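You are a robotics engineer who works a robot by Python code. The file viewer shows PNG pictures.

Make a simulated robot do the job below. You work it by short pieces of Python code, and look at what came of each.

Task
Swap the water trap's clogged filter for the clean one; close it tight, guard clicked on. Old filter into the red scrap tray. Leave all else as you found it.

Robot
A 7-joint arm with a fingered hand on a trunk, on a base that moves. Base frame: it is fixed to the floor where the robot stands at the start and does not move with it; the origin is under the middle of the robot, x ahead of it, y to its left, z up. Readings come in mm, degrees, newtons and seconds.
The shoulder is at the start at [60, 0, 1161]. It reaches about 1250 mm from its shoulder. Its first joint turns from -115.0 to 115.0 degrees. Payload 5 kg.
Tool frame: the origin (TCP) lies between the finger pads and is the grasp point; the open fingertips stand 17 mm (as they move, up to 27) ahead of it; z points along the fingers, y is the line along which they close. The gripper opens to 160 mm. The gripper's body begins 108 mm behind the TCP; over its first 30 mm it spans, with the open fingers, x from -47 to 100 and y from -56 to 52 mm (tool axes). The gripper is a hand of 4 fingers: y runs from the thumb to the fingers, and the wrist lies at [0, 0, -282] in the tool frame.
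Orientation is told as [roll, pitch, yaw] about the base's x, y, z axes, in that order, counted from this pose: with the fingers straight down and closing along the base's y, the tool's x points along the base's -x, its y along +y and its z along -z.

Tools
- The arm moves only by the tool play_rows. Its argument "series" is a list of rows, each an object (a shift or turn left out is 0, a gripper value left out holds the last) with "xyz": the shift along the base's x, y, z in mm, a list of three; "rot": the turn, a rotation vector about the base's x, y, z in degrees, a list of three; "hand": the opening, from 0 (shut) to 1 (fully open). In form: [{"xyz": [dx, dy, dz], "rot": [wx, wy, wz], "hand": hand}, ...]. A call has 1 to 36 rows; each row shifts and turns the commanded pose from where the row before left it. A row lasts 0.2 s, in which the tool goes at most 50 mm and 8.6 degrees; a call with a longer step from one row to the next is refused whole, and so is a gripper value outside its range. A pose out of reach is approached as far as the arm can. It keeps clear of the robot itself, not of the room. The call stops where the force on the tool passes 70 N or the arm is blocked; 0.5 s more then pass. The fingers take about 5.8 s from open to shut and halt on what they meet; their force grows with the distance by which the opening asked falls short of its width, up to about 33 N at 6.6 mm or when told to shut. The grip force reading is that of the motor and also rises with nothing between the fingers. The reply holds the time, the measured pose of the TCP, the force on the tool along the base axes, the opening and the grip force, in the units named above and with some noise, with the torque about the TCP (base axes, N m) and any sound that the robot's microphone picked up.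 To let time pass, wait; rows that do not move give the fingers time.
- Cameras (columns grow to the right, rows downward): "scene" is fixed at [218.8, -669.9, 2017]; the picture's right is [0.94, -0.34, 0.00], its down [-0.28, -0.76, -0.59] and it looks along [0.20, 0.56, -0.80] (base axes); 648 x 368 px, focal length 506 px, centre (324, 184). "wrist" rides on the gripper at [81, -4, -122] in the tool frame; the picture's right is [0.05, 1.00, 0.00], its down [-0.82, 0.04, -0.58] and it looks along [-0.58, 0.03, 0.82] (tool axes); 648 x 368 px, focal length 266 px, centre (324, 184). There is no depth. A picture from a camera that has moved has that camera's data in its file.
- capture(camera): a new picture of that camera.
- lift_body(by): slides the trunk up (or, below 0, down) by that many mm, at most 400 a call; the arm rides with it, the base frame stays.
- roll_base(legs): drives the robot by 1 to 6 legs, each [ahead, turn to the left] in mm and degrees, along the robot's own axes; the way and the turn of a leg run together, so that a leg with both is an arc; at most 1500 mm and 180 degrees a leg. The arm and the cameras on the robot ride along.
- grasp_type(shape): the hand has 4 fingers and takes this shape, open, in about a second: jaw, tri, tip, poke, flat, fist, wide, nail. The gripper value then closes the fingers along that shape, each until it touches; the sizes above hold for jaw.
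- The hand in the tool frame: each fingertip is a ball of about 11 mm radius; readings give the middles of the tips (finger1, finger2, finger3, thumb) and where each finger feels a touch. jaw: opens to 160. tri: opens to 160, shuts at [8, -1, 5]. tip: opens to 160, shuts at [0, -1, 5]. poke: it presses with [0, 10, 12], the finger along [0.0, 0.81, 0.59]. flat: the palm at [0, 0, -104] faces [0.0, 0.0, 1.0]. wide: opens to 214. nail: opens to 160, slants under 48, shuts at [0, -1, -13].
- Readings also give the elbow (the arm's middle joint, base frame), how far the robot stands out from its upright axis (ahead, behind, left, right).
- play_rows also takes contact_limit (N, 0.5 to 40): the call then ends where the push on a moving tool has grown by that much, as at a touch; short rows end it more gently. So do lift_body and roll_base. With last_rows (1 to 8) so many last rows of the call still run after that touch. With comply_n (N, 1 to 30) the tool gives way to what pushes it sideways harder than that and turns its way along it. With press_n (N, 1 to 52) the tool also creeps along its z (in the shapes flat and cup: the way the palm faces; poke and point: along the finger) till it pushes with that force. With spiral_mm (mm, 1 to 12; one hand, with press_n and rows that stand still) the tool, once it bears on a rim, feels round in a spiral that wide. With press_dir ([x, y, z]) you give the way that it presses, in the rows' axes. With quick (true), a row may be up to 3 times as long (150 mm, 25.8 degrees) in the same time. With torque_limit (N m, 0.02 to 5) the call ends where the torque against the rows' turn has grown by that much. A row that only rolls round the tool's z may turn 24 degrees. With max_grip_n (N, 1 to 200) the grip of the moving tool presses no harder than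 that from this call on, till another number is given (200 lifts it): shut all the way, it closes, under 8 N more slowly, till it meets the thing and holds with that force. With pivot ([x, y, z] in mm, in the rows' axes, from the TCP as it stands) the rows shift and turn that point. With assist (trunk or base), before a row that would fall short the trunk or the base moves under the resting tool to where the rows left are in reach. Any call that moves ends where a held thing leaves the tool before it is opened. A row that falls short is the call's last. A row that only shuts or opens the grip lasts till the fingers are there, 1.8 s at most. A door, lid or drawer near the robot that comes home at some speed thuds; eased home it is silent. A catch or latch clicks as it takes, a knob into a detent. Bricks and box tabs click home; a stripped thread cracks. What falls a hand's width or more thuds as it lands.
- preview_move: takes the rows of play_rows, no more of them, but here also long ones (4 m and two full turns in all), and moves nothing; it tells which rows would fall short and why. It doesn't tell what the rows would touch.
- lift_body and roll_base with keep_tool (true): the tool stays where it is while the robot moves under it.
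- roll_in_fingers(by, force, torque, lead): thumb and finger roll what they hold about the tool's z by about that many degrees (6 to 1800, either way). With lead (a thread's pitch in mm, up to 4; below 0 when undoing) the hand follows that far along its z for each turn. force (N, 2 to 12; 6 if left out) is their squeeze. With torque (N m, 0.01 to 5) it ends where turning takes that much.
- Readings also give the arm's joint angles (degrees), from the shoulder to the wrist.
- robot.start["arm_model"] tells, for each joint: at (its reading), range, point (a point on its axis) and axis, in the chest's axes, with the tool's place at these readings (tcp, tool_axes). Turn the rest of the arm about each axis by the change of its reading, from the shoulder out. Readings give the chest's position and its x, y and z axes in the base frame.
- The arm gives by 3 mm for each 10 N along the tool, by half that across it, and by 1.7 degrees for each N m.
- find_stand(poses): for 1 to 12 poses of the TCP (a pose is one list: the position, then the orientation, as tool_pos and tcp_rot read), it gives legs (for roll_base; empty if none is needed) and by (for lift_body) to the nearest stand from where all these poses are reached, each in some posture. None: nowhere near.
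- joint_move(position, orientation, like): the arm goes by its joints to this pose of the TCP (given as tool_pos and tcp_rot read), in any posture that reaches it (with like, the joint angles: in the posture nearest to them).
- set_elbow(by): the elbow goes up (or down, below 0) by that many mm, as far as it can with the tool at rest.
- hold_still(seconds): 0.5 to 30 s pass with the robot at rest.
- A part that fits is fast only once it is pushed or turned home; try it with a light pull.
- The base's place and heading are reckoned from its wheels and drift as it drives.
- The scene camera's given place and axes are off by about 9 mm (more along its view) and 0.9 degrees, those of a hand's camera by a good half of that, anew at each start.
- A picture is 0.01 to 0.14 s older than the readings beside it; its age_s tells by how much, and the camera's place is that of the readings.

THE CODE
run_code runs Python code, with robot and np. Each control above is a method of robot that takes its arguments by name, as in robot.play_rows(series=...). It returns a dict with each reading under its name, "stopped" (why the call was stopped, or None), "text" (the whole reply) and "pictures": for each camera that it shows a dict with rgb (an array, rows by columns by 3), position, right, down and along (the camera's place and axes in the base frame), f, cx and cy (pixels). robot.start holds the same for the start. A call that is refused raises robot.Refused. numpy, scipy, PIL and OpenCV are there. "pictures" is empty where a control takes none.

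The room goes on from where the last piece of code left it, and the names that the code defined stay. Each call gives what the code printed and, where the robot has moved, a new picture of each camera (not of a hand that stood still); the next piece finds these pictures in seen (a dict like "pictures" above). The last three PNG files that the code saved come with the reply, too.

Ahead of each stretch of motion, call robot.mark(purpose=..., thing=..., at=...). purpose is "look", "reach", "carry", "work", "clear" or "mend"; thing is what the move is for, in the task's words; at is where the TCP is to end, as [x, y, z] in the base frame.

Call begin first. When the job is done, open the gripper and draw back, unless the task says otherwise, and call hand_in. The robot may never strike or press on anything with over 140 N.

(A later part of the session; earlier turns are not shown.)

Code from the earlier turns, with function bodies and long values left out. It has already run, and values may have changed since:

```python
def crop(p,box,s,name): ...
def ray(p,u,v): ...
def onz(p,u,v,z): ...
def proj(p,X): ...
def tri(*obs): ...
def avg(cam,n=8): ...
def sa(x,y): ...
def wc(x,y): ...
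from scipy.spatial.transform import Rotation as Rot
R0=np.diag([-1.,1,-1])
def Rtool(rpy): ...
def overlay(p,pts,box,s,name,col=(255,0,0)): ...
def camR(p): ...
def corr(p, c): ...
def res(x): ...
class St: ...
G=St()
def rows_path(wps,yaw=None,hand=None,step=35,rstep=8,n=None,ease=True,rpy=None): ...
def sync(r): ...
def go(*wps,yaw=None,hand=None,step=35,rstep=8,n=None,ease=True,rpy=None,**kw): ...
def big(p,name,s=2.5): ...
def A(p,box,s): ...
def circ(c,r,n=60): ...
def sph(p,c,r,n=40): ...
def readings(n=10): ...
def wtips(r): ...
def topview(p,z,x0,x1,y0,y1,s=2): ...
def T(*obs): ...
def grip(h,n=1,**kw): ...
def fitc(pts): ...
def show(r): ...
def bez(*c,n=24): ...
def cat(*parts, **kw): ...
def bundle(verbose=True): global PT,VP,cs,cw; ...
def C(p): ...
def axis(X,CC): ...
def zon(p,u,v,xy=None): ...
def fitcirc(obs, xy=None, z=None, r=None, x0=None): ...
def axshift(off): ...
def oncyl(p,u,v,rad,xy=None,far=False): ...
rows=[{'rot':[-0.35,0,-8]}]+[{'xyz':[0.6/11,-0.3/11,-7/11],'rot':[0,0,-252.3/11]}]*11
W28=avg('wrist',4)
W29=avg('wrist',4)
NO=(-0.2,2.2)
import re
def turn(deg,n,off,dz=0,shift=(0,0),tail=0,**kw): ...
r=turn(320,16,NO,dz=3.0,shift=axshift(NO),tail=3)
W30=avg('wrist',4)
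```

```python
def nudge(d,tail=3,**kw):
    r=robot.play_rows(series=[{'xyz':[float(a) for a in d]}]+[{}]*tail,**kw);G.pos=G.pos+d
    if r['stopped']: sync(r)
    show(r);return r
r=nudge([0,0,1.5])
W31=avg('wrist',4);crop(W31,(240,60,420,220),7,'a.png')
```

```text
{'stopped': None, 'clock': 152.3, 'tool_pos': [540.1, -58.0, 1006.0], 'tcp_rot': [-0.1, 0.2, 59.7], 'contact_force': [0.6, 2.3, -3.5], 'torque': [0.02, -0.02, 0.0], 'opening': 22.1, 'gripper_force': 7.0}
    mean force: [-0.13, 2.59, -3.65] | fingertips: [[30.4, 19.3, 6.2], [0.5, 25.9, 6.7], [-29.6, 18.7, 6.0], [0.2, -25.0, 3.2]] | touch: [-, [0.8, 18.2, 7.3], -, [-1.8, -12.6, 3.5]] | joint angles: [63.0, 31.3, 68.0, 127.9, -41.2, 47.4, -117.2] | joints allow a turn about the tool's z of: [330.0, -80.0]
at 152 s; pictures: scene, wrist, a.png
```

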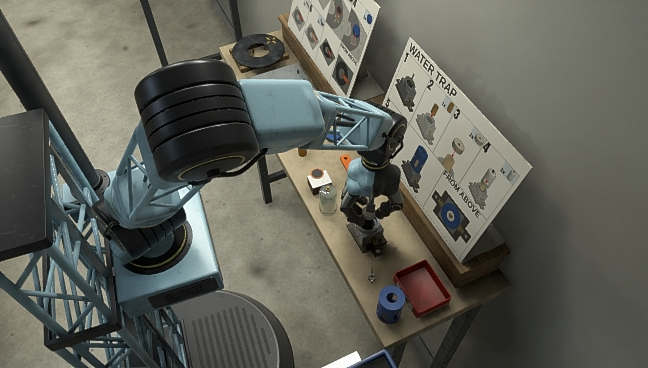

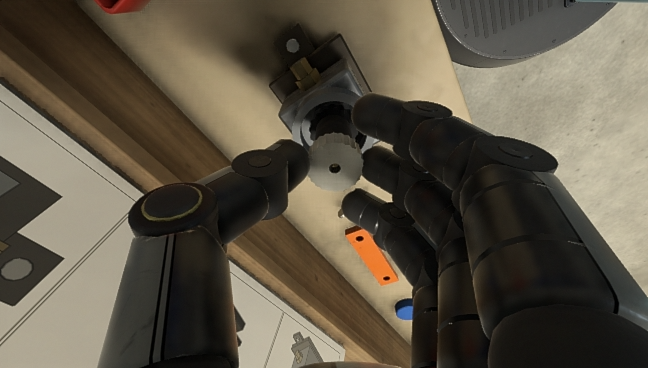

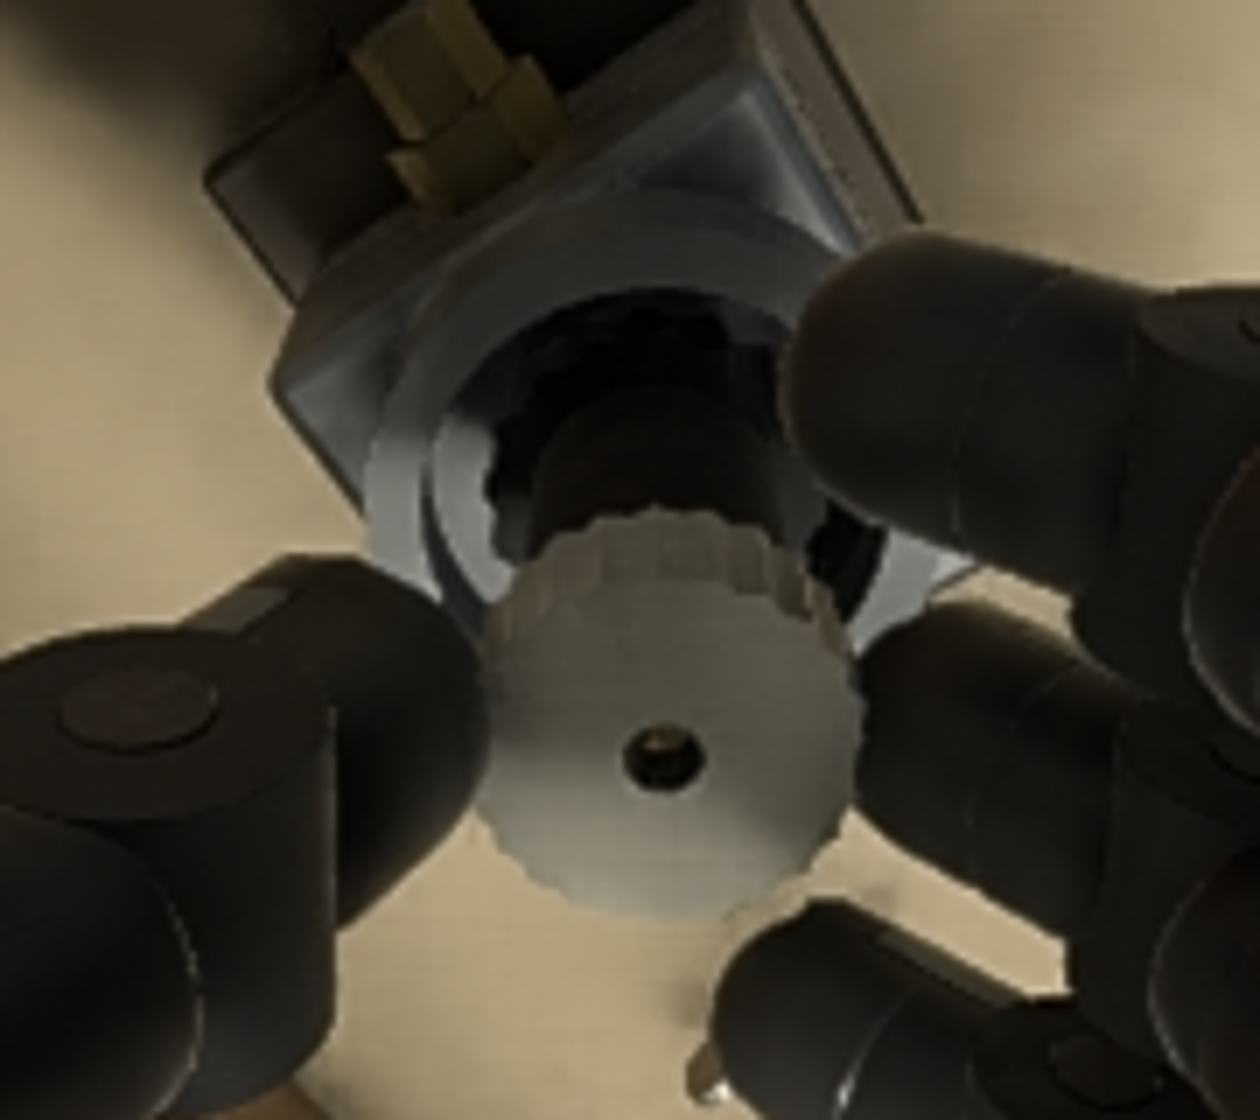

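```python
def undo_stroke(back=-3.6):
    grip(0.28,1)
    turn(-320,15,NO,dz=back,shift=axshift(NO))
    grip(0.11,2,max_grip_n=14)
    return turn(320,16,NO,dz=4.5,tail=3)
r=undo_stroke(-5.0)
W32=avg('wrist',4);crop(W32,(240,60,420,220),7,'a.png')
```

```text
{'stopped': None, 'clock': 154.2, 'tool_pos': [540.2, -58.1, 1005.9], 'tcp_rot': [-0.1, 0.2, 59.7], 'contact_force': [0.3, 0.2, 0.3], 'torque': [0.01, -0.01, -0.05], 'opening': 43.1, 'gripper_force': 0.1}
    mean force: [0.17, 0.41, -0.07] | fingertips: [[28.9, 33.1, 6.3], [-0.5, 32.5, 6.6], [-29.9, 33.5, 6.4], [-0.6, -35.2, 5.0]] | joint angles: [62.9, 31.3, 68.0, 127.9, -41.3, 47.4, -117.2] | joints allow a turn about the tool's z of: [360.0, -80.0]
{'stopped': None, 'clock': 158.1, 'tool_pos': [542.1, -55.9, 1004.0], 'tcp_rot': [-0.3, 0.0, 99.6], 'contact_force': [0.2, 0.1, 0.1], 'torque': [0.02, 0.02, -0.02], 'opening': 43.4, 'gripper_force': 0.2}
    fingertips: [[28.9, 33.1, 6.3], [0.0, 33.6, 6.4], [-29.9, 33.5, 6.4], [-0.6, -35.2, 5.0]] | joint angles: [4.8, 15.3, -2.1, 128.1, 1.1, 36.3, 162.7] | joints allow a turn about the tool's z of: [70.0, -360.0]
    cmd [ 540.9   -55.11 1002.1 ] -260.0
{'stopped': None, 'clock': 159.7, 'tool_pos': [541.6, -55.7, 1004.1], 'tcp_rot': [-0.2, 0.0, 99.6], 'contact_force': [2.5, 1.2, 0.1], 'torque': [-0.01, 0.09, -0.02], 'opening': 23.8, 'gripper_force': 14.2}
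    mean force: [0.66, 0.51, 0.11] | fingertips: [[30.3, 15.6, 3.9], [0.6, 26.9, 7.8], [-28.9, 15.6, 3.5], [0.1, -22.5, 2.8]] | touch: [-, [1.8, 19.0, 6.1], -, [-1.9, -13.0, 3.3]] | joint angles: [4.7, 15.4, -2.1, 128.0, 1.0, 36.4, 162.9] | joints allow a turn about the tool's z of: [70.0, -360.0]
{'stopped': None, 'clock': 164.1, 'tool_pos': [541.6, -58.4, 1006.4], 'tcp_rot': [-0.2, 0.4, 60.1], 'contact_force': [1.7, -1.4, -6.4], 'torque': [-0.01, 0.01, 0.02], 'opening': 20.1, 'gripper_force': 12.8}
    mean force: [2.14, -2.17, -6.38] | fingertips: [[30.6, 14.9, 3.9], [0.6, 26.9, 7.8], [-30.2, 15.5, 5.2], [0.1, -21.6, 4.9]] | touch: [-, [0.6, 19.0, 6.9], -, [-2.7, -11.4, 3.6]] | joint angles: [62.3, 30.7, 67.2, 127.8, -40.6, 47.1, -118.2] | joints allow a turn about the tool's z of: [330.0, -80.0]
    cmd [ 540.51  -56.57 1006.6 ] 60.0
at 164 s; pictures: scene, wrist, a.png
```

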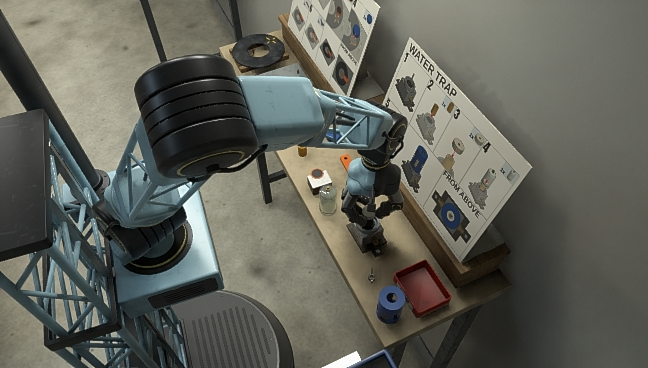

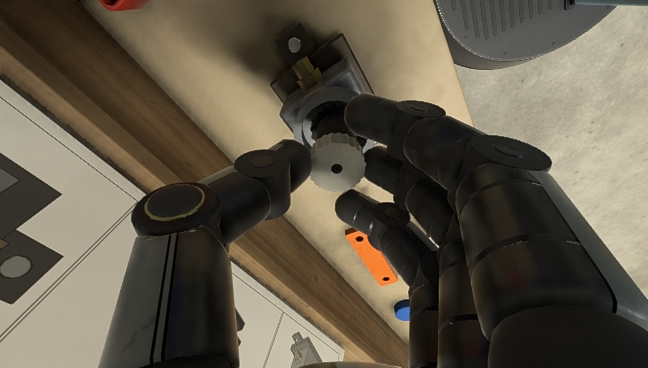

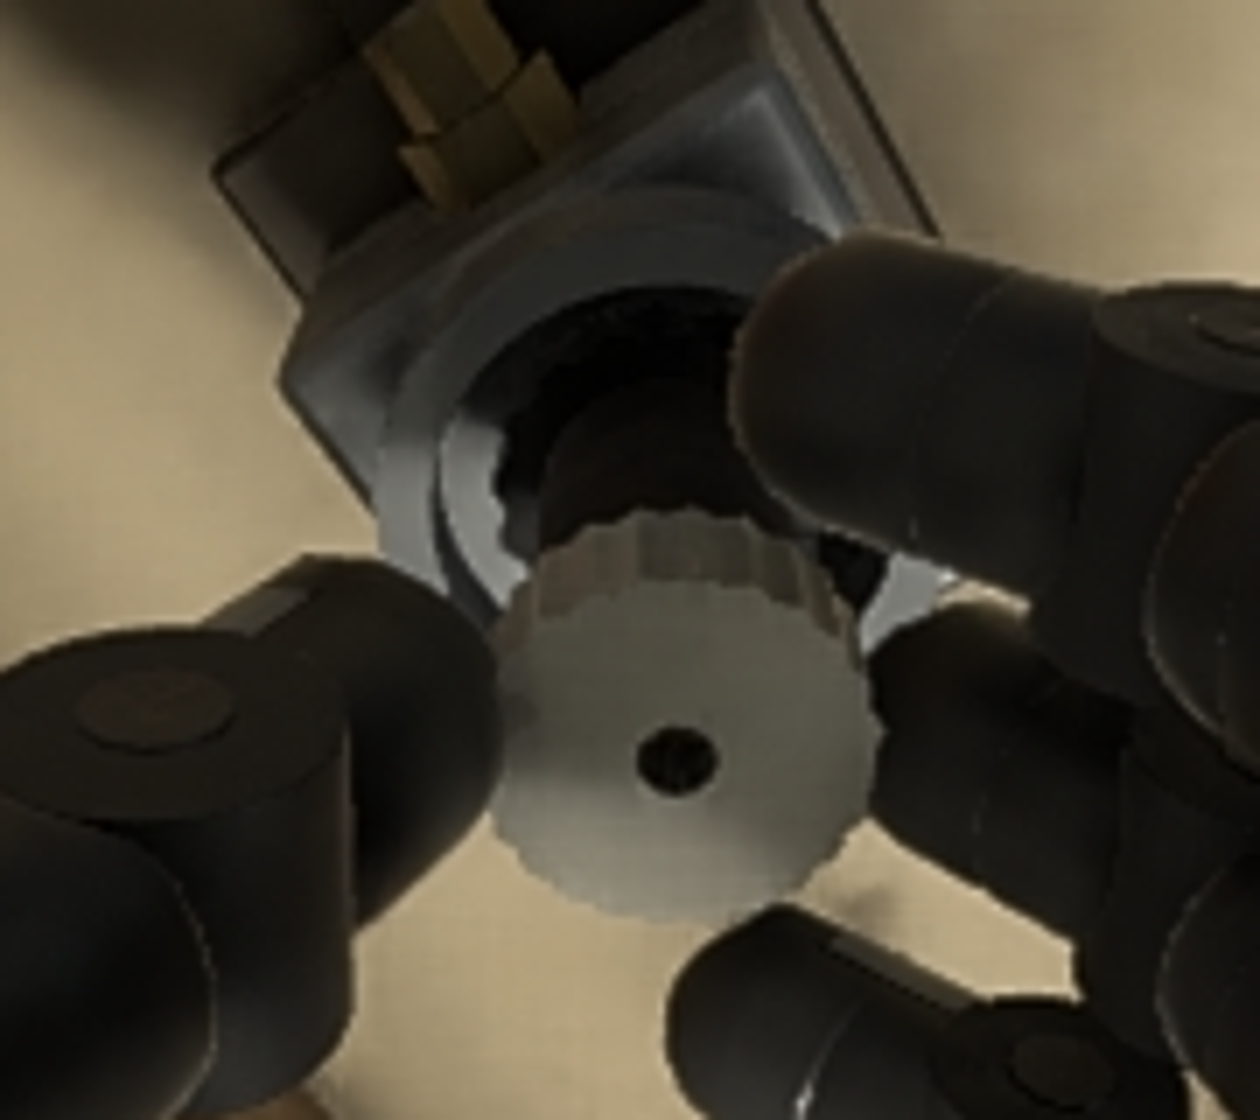

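```python
NO=(-0.2,3.0)
def undo_stroke(back=-3.2):
    grip(0.28,1)
    turn(-320,15,NO,dz=back,shift=axshift(NO))
    grip(0.11,2,max_grip_n=13)
    return turn(320,16,NO,dz=4.1,tail=3)
for k in range(2):
    r=undo_stroke(-3.6 if k==0 else -3.2)
    Wk=avg('wrist',4);crop(Wk,(240,60,420,220),7,'ab'[k]+'.png')
    if r['mean force'][2]>-2: break
```

```text
{'stopped': None, 'clock': 166.5, 'tool_pos': [541.8, -57.2, 1006.0], 'tcp_rot': [-0.2, 0.3, 60.2], 'contact_force': [0.0, 0.7, -0.1], 'torque': [-0.04, 0.04, 0.01], 'opening': 43.7, 'gripper_force': 0.1}
    mean force: [0.22, -0.07, -0.16] | fingertips: [[30.3, 32.0, 6.0], [-0.6, 34.1, 7.0], [-30.6, 32.0, 5.1], [0.0, -35.1, 4.0]] | joint angles: [62.2, 30.9, 67.1, 127.7, -40.7, 47.1, -118.3] | joints allow a turn about the tool's z of: [360.0, -80.0]
{'stopped': None, 'clock': 170.3, 'tool_pos': [541.8, -55.7, 1005.7], 'tcp_rot': [0.0, -0.3, 99.3], 'contact_force': [-0.3, 0.6, -0.2], 'torque': [0.0, 0.04, 0.0], 'opening': 43.6, 'gripper_force': 0.1}
    fingertips: [[30.3, 32.9, 6.0], [0.0, 32.9, 6.7], [-30.8, 32.9, 5.1], [0.0, -35.1, 4.0]] | joint angles: [3.6, 15.2, -3.4, 127.7, 1.7, 37.1, 162.4] | joints allow a turn about the tool's z of: [70.0, -360.0]
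    cmd [ 541.69  -54.98 1003.  ] -260.0
{'stopped': None, 'clock': 172.0, 'tool_pos': [542.0, -55.3, 1005.8], 'tcp_rot': [0.0, -0.1, 99.6], 'contact_force': [0.6, 0.3, 0.7], 'torque': [-0.02, 0.04, -0.01], 'opening': 25.8, 'gripper_force': 13.1}
    mean force: [-0.37, -0.04, 0.12] | fingertips: [[29.9, 19.2, 4.9], [0.6, 28.4, 7.8], [-30.4, 19.6, 4.3], [-0.5, -21.7, 3.4]] | touch: [-, [1.0, 19.7, 7.0], -, [-1.3, -12.2, 3.8]] | joint angles: [3.6, 15.2, -3.3, 127.6, 1.6, 37.1, 162.2] | joints allow a turn about the tool's z of: [70.0, -360.0]
{'stopped': None, 'clock': 176.4, 'tool_pos': [541.6, -57.5, 1012.0], 'tcp_rot': [-0.3, 0.1, 59.9], 'contact_force': [0.1, 0.6, -0.1], 'torque': [0.0, -0.01, -0.03], 'opening': 24.4, 'gripper_force': 12.9}
    mean force: [-0.15, 0.03, 0.06] | fingertips: [[29.9, 17.2, 4.2], [1.5, 27.0, 6.9], [-30.0, 16.8, 3.8], [-0.5, -21.7, 3.4]] | touch: [-, [1.2, 19.4, 7.6], -, [-2.4, -12.2, 2.9]] | joint angles: [62.4, 29.9, 67.0, 127.7, -39.3, 46.7, -119.1] | joints allow a turn about the tool's z of: [330.0, -80.0]
    cmd [ 541.2   -56.97 1007.1 ] 60.0
at 176 s; pictures: scene, wrist, a.png
```

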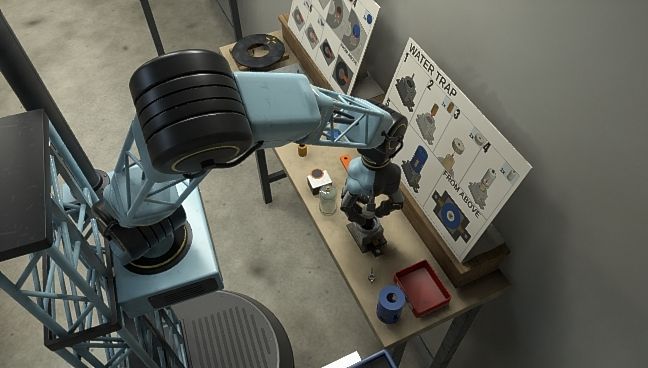

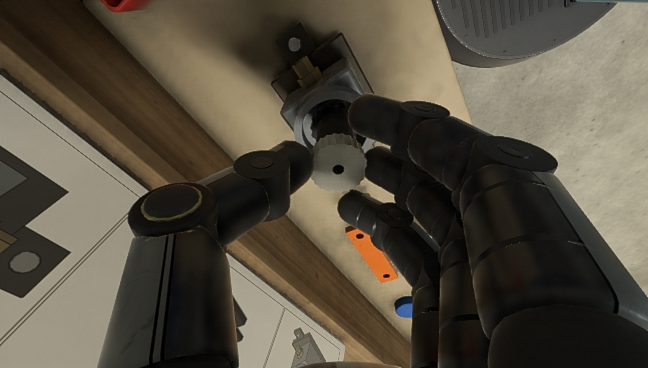

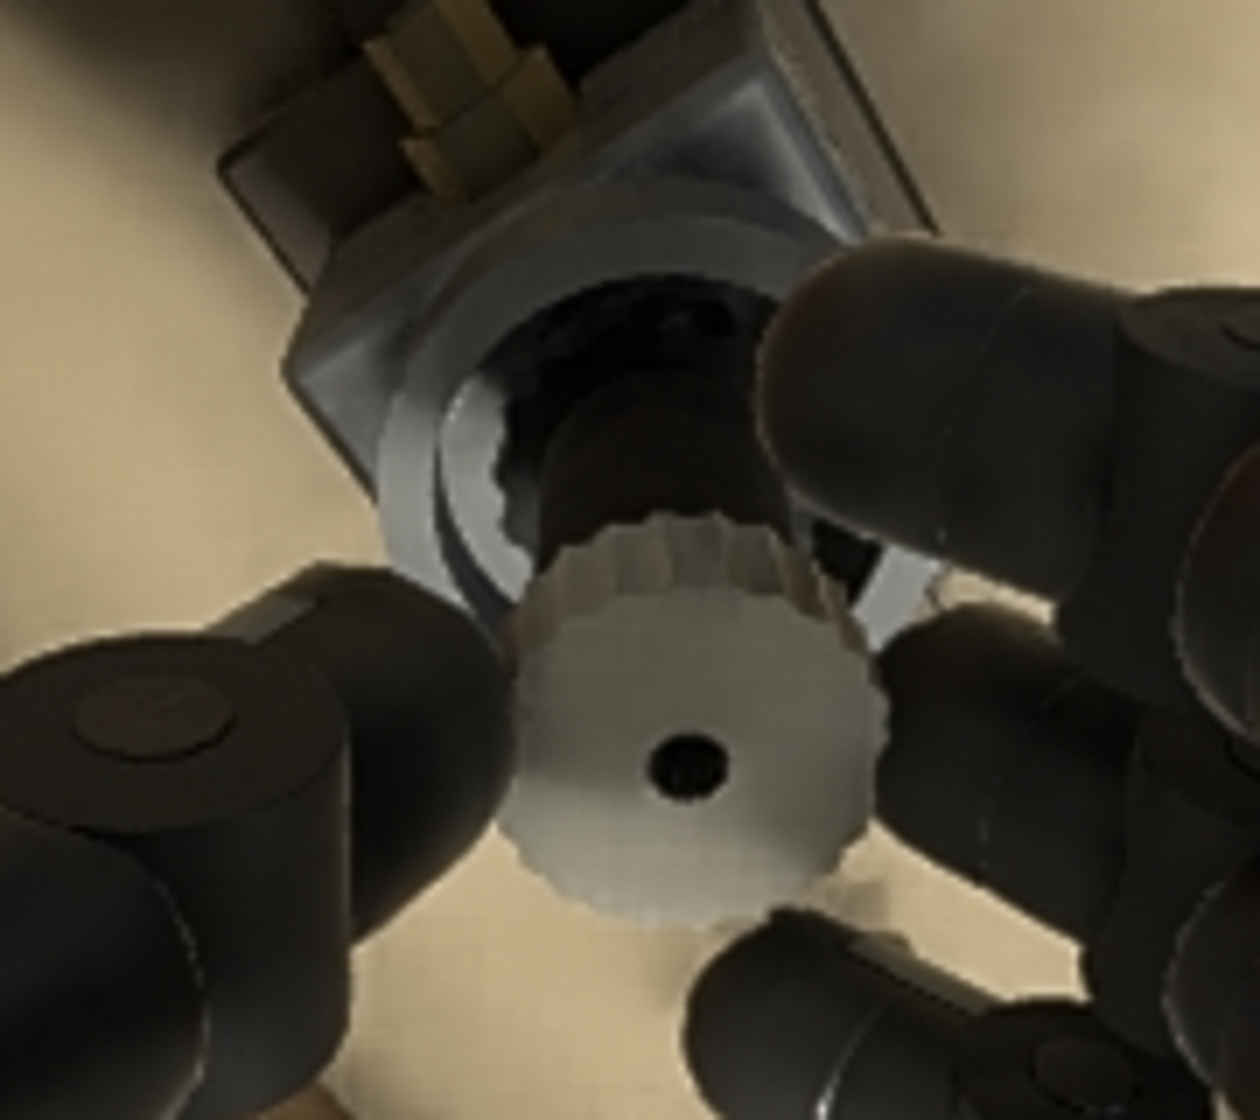

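```python
W33=Wk;NUT_FREE=np.array(r['tool_pos'])
G.pos=np.array([541.6,-57.4,1011.3])
robot.mark(purpose='carry',thing='filter nut',at=[469.4,-106.5,915])
p=G.pos.copy()
rows=cat(dict(wps=[[p[0],p[1],1026]],n=2,ease=False),dict(bez=[[p[0]-5,p[1]-3,1050],[469.4,-106.5,1070],[469.4,-106.5,1030],[469.4,-106.5,985]],yaw=30,n=6,ease=False),dict(wps=[[469.4,-106.5,930]],n=4,ease=False))
r=robot.play_rows(series=rows);show(r)
W34=avg('wrist',4);S34=avg('scene',6)
crop(W34,(160,30,500,270),4.5,'a.png');crop(S34,(320,160,420,290),8,'b.png')
```

```text
{'stopped': None, 'clock': 179.3, 'tool_pos': [471.2, -104.7, 929.3], 'tcp_rot': [-0.3, 0.1, 29.5], 'contact_force': [-0.9, -0.2, 0.9], 'torque': [-0.03, 0.0, 0.0], 'opening': 24.2, 'gripper_force': 13.6}
    fingertips: [[29.9, 17.2, 4.2], [1.5, 27.0, 6.9], [-30.0, 16.8, 3.8], [-0.5, -21.7, 3.4]] | touch: [-, [1.4, 19.4, 6.1], -, [-2.3, -12.2, 3.0]] | joint angles: [58.5, 27.3, 50.3, 138.2, -43.9, 31.0, -91.6] | joints allow a turn about the tool's z of: [360.0, -100.0]
at 179 s; pictures: scene, wrist, a.png, b.png
```

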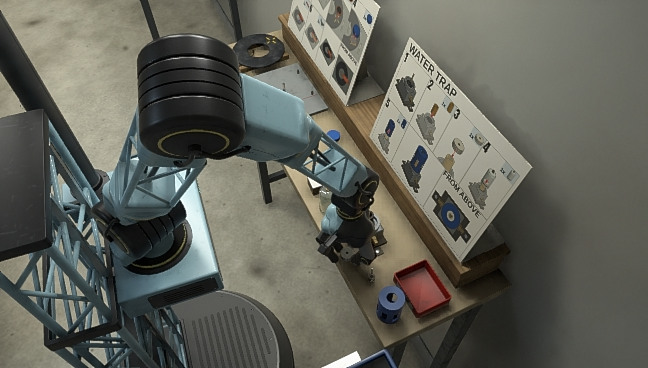

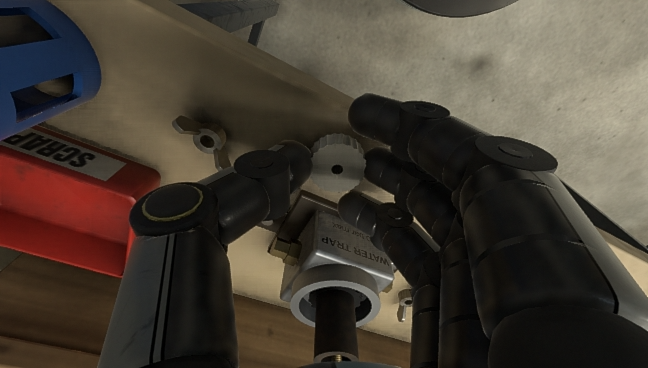

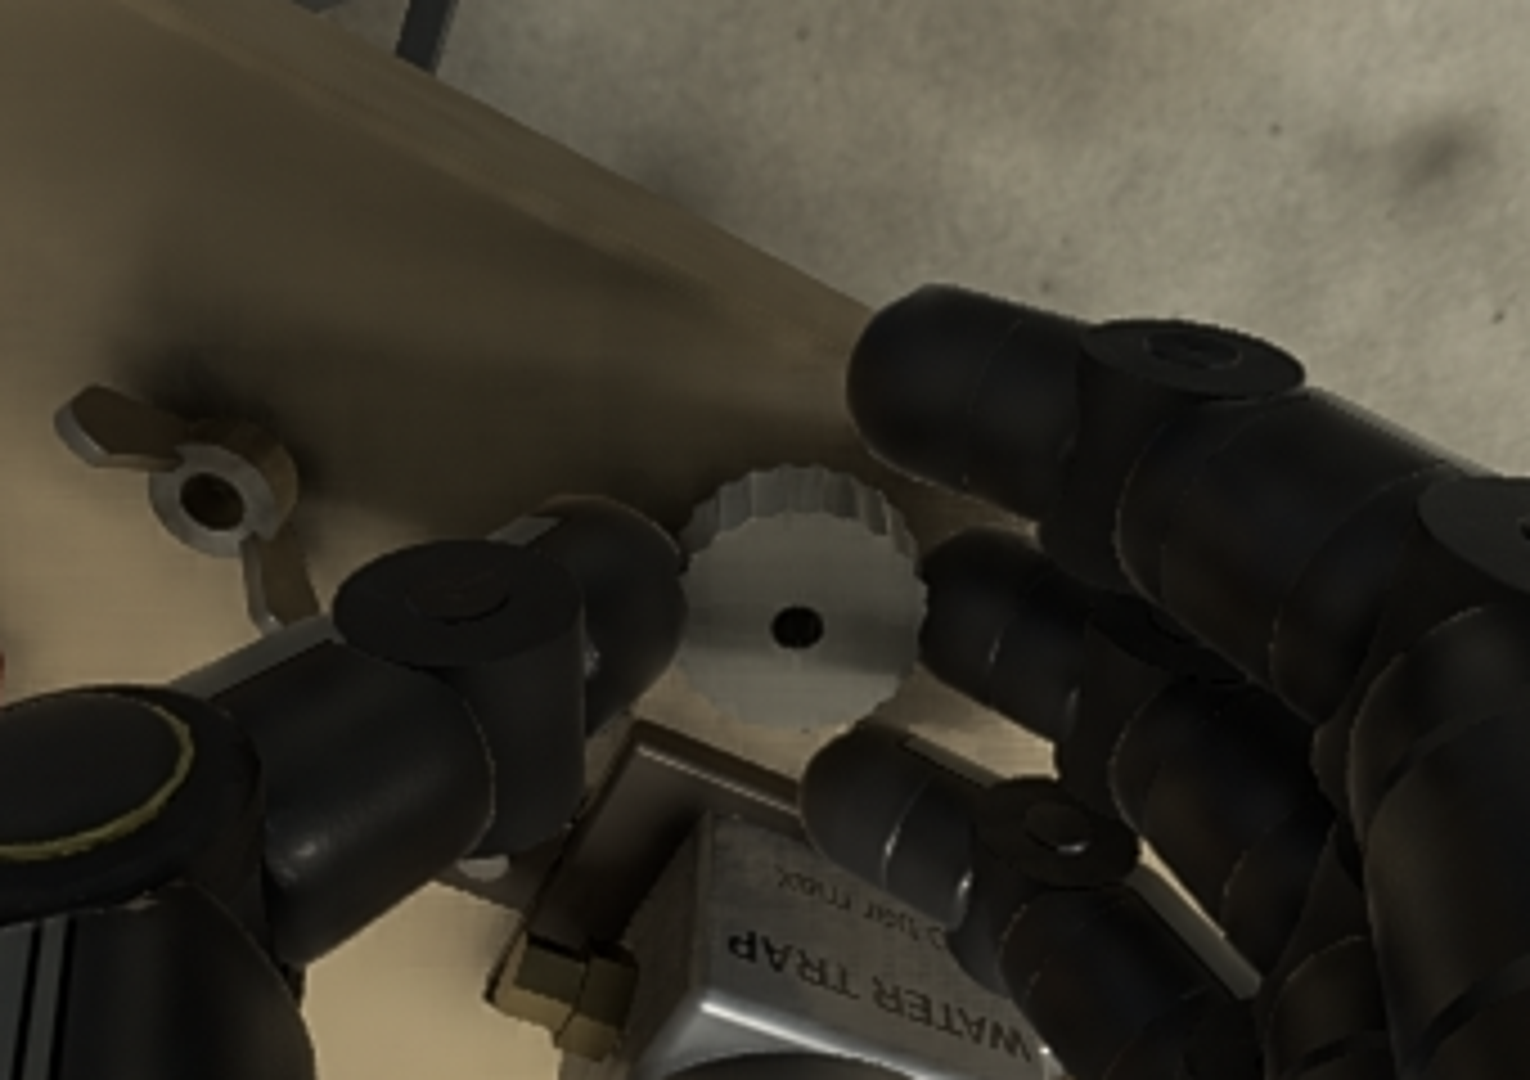

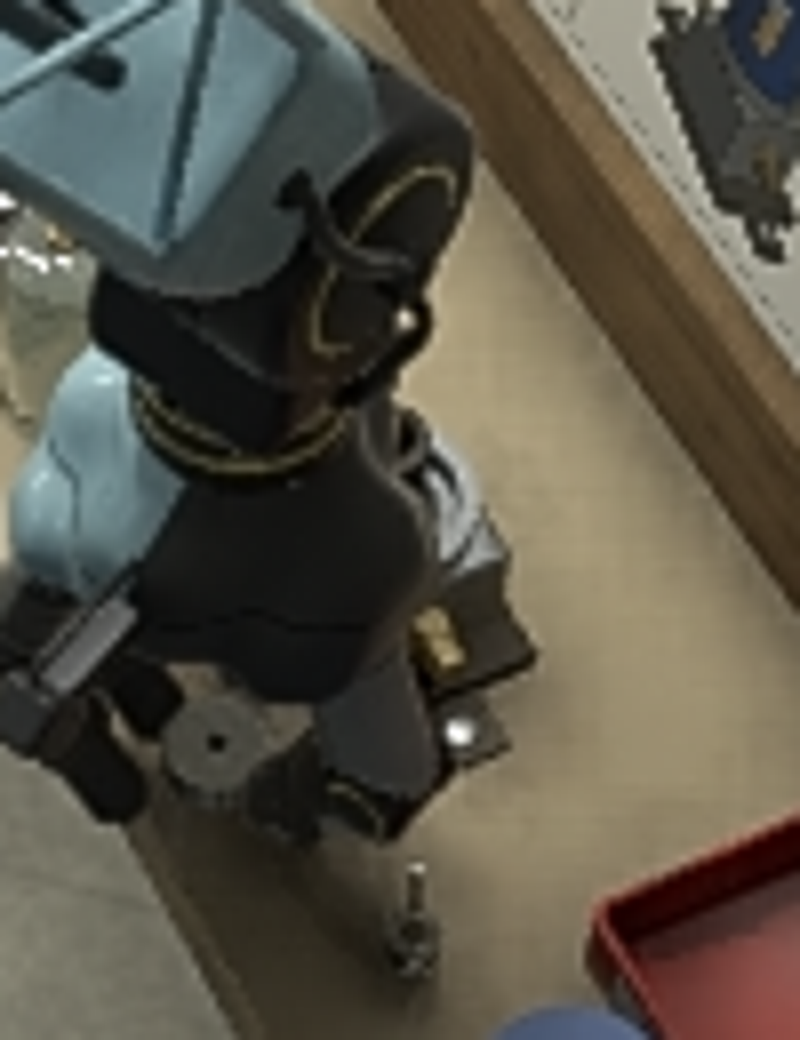

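```python
r=go([469.4,-106.5,908],step=1.5,ease=False,contact_limit=2.5)
NUT_DOWN=np.array(r['tool_pos']);W35=avg('wrist',4)
robot.mark(purpose='clear',thing='filter nut',at=[470,-105,1000])
r=grip(0.27,1)
W36=avg('wrist',6);r36=r
crop(W35,(240,60,420,220),7,'a.png');crop(W36,(240,60,420,220),7,'b.png')
```

```text
{'stopped': "stopped in row 9: the force on the tool changed by as much as was asked; the commanded pose now lies on the row's line, as far along as the tool got", 'clock': 181.6, 'tool_pos': [469.5, -106.9, 919.4], 'tcp_rot': [-0.3, 0.1, 29.5], 'contact_force': [0.6, -0.1, 0.8], 'torque': [0.01, 0.02, 0.02], 'opening': 24.1, 'gripper_force': 13.0}
    fingertips: [[29.9, 17.2, 4.2], [1.5, 27.0, 6.9], [-30.0, 16.8, 3.8], [-0.5, -21.7, 3.4]] | touch: [-, [0.9, 20.1, 9.2], -, [-1.9, -12.1, 2.7]] | joint angles: [56.9, 28.2, 48.4, 138.2, -45.7, 30.0, -90.1] | joints allow a turn about the tool's z of: [360.0, -100.0] | stopped in row 9: the force on the tool changed by as much as was asked; the commanded pose now lies on the row's line, as far along as the tool got
{'stopped': None, 'clock': 183.3, 'tool_pos': [469.4, -106.7, 919.3], 'tcp_rot': [-0.3, 0.1, 29.5], 'contact_force': [-0.2, 0.2, 0.2], 'torque': [0.0, 0.01, -0.02], 'opening': 45.8, 'gripper_force': 0.0}
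    mean force: [0.25, -0.21, 1.13] | fingertips: [[30.1, 32.6, 5.8], [0.2, 39.0, 6.1], [-29.4, 32.4, 6.0], [-0.1, -34.3, 3.7]] | touch: [-, [-0.6, 39.0, 18.8], -, -] | joint angles: [56.9, 28.2, 48.3, 138.3, -45.7, 30.0, -90.1] | joints allow a turn about the tool's z of: [360.0, -100.0]
at 183 s; pictures: scene, wrist, a.png, b.png
```

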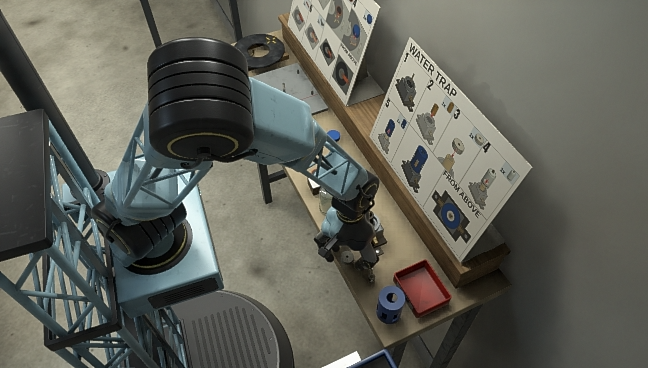

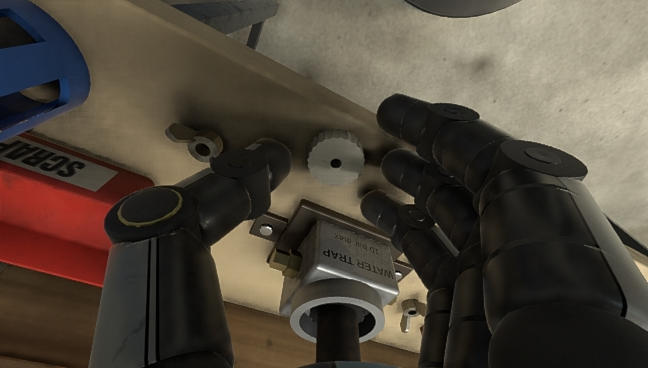

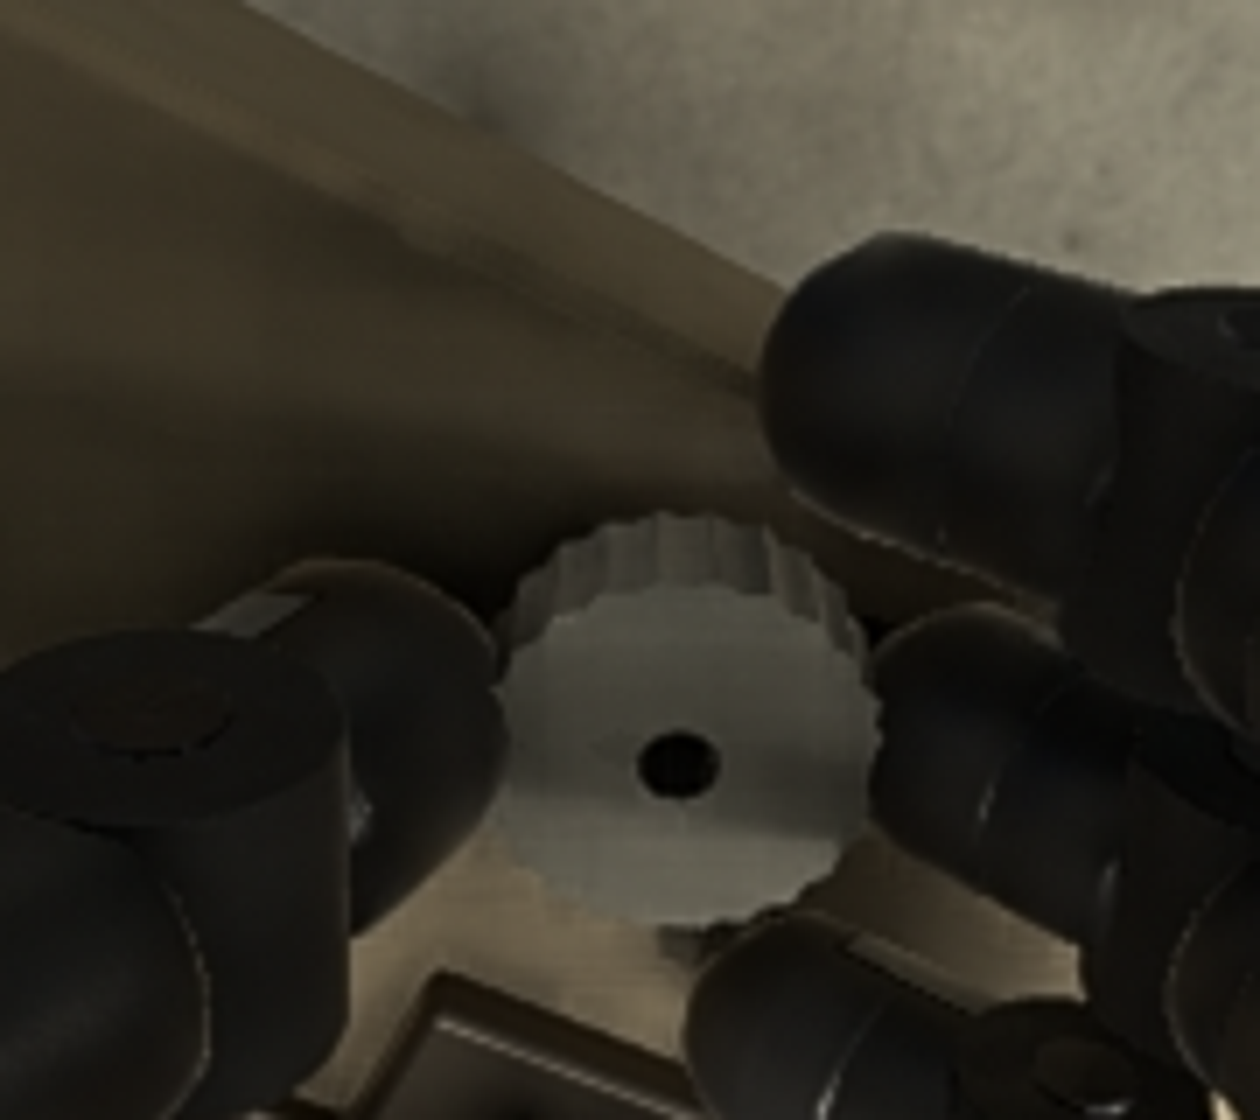

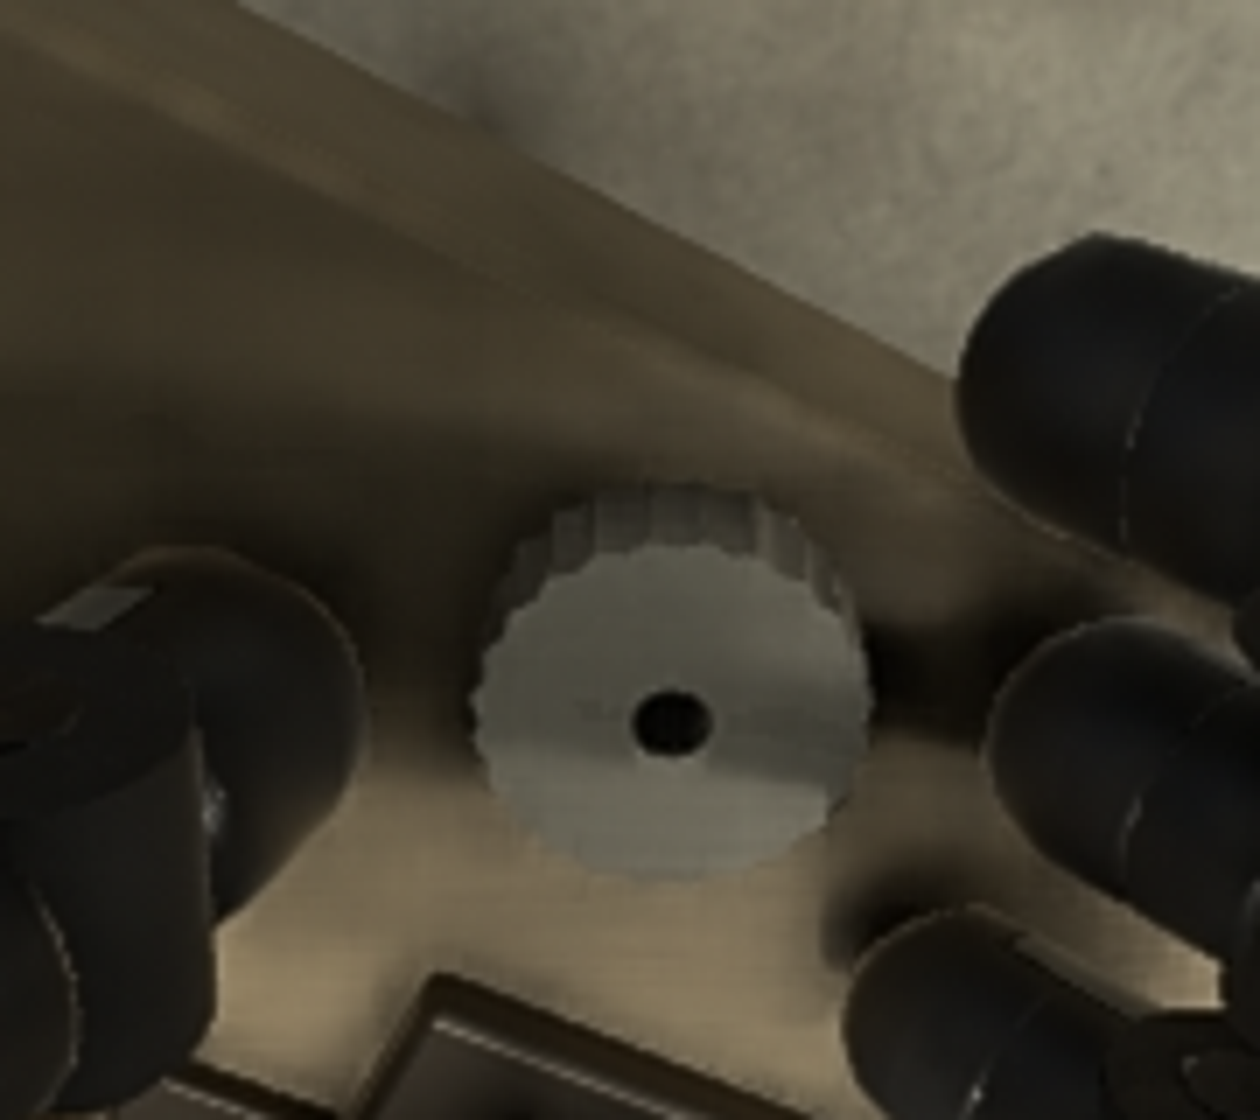

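```python
G.pos=np.array([469.4,-106.7,919.3]);G.yaw=29.6;G.R=Rot.from_euler('xyz',[-0.25,0.1,29.6],degrees=True)
robot.mark(purpose='reach',thing='old filter',at=[538.7,-57.3,990])
rows=cat(dict(wps=[[469.4,-106.7,965]],n=3,ease=False),dict(bez=[[469.4,-106.7,1050],[500,-85,1060],[538.7,-57.3,1060],[538.7,-57.3,1025]],rpy=[0,0,4],n=8,ease=False))
r=robot.play_rows(series=rows);show(r)
W37=avg('wrist',6);S37=avg('scene',6)
crop(W37,(160,0,500,240),4.5,'a.png');crop(W37,(260,60,400,200),9,'b.png')
```

```text
{'stopped': None, 'clock': 186.2, 'tool_pos': [538.9, -55.8, 1026.1], 'tcp_rot': [0.1, 0.2, 4.0], 'contact_force': [-0.1, -0.2, -0.4], 'torque': [-0.01, 0.05, -0.02], 'opening': 43.6, 'gripper_force': 0.1}
    fingertips: [[30.1, 32.6, 5.8], [-0.1, 31.8, 6.7], [-29.4, 32.4, 6.0], [-0.1, -34.3, 3.7]] | joint angles: [55.1, 21.1, 55.7, 127.3, -25.5, 43.5, -76.1] | joints allow a turn about the tool's z of: [280.0, -130.0]
at 186 s; pictures: scene, wrist, a.png, b.png
```

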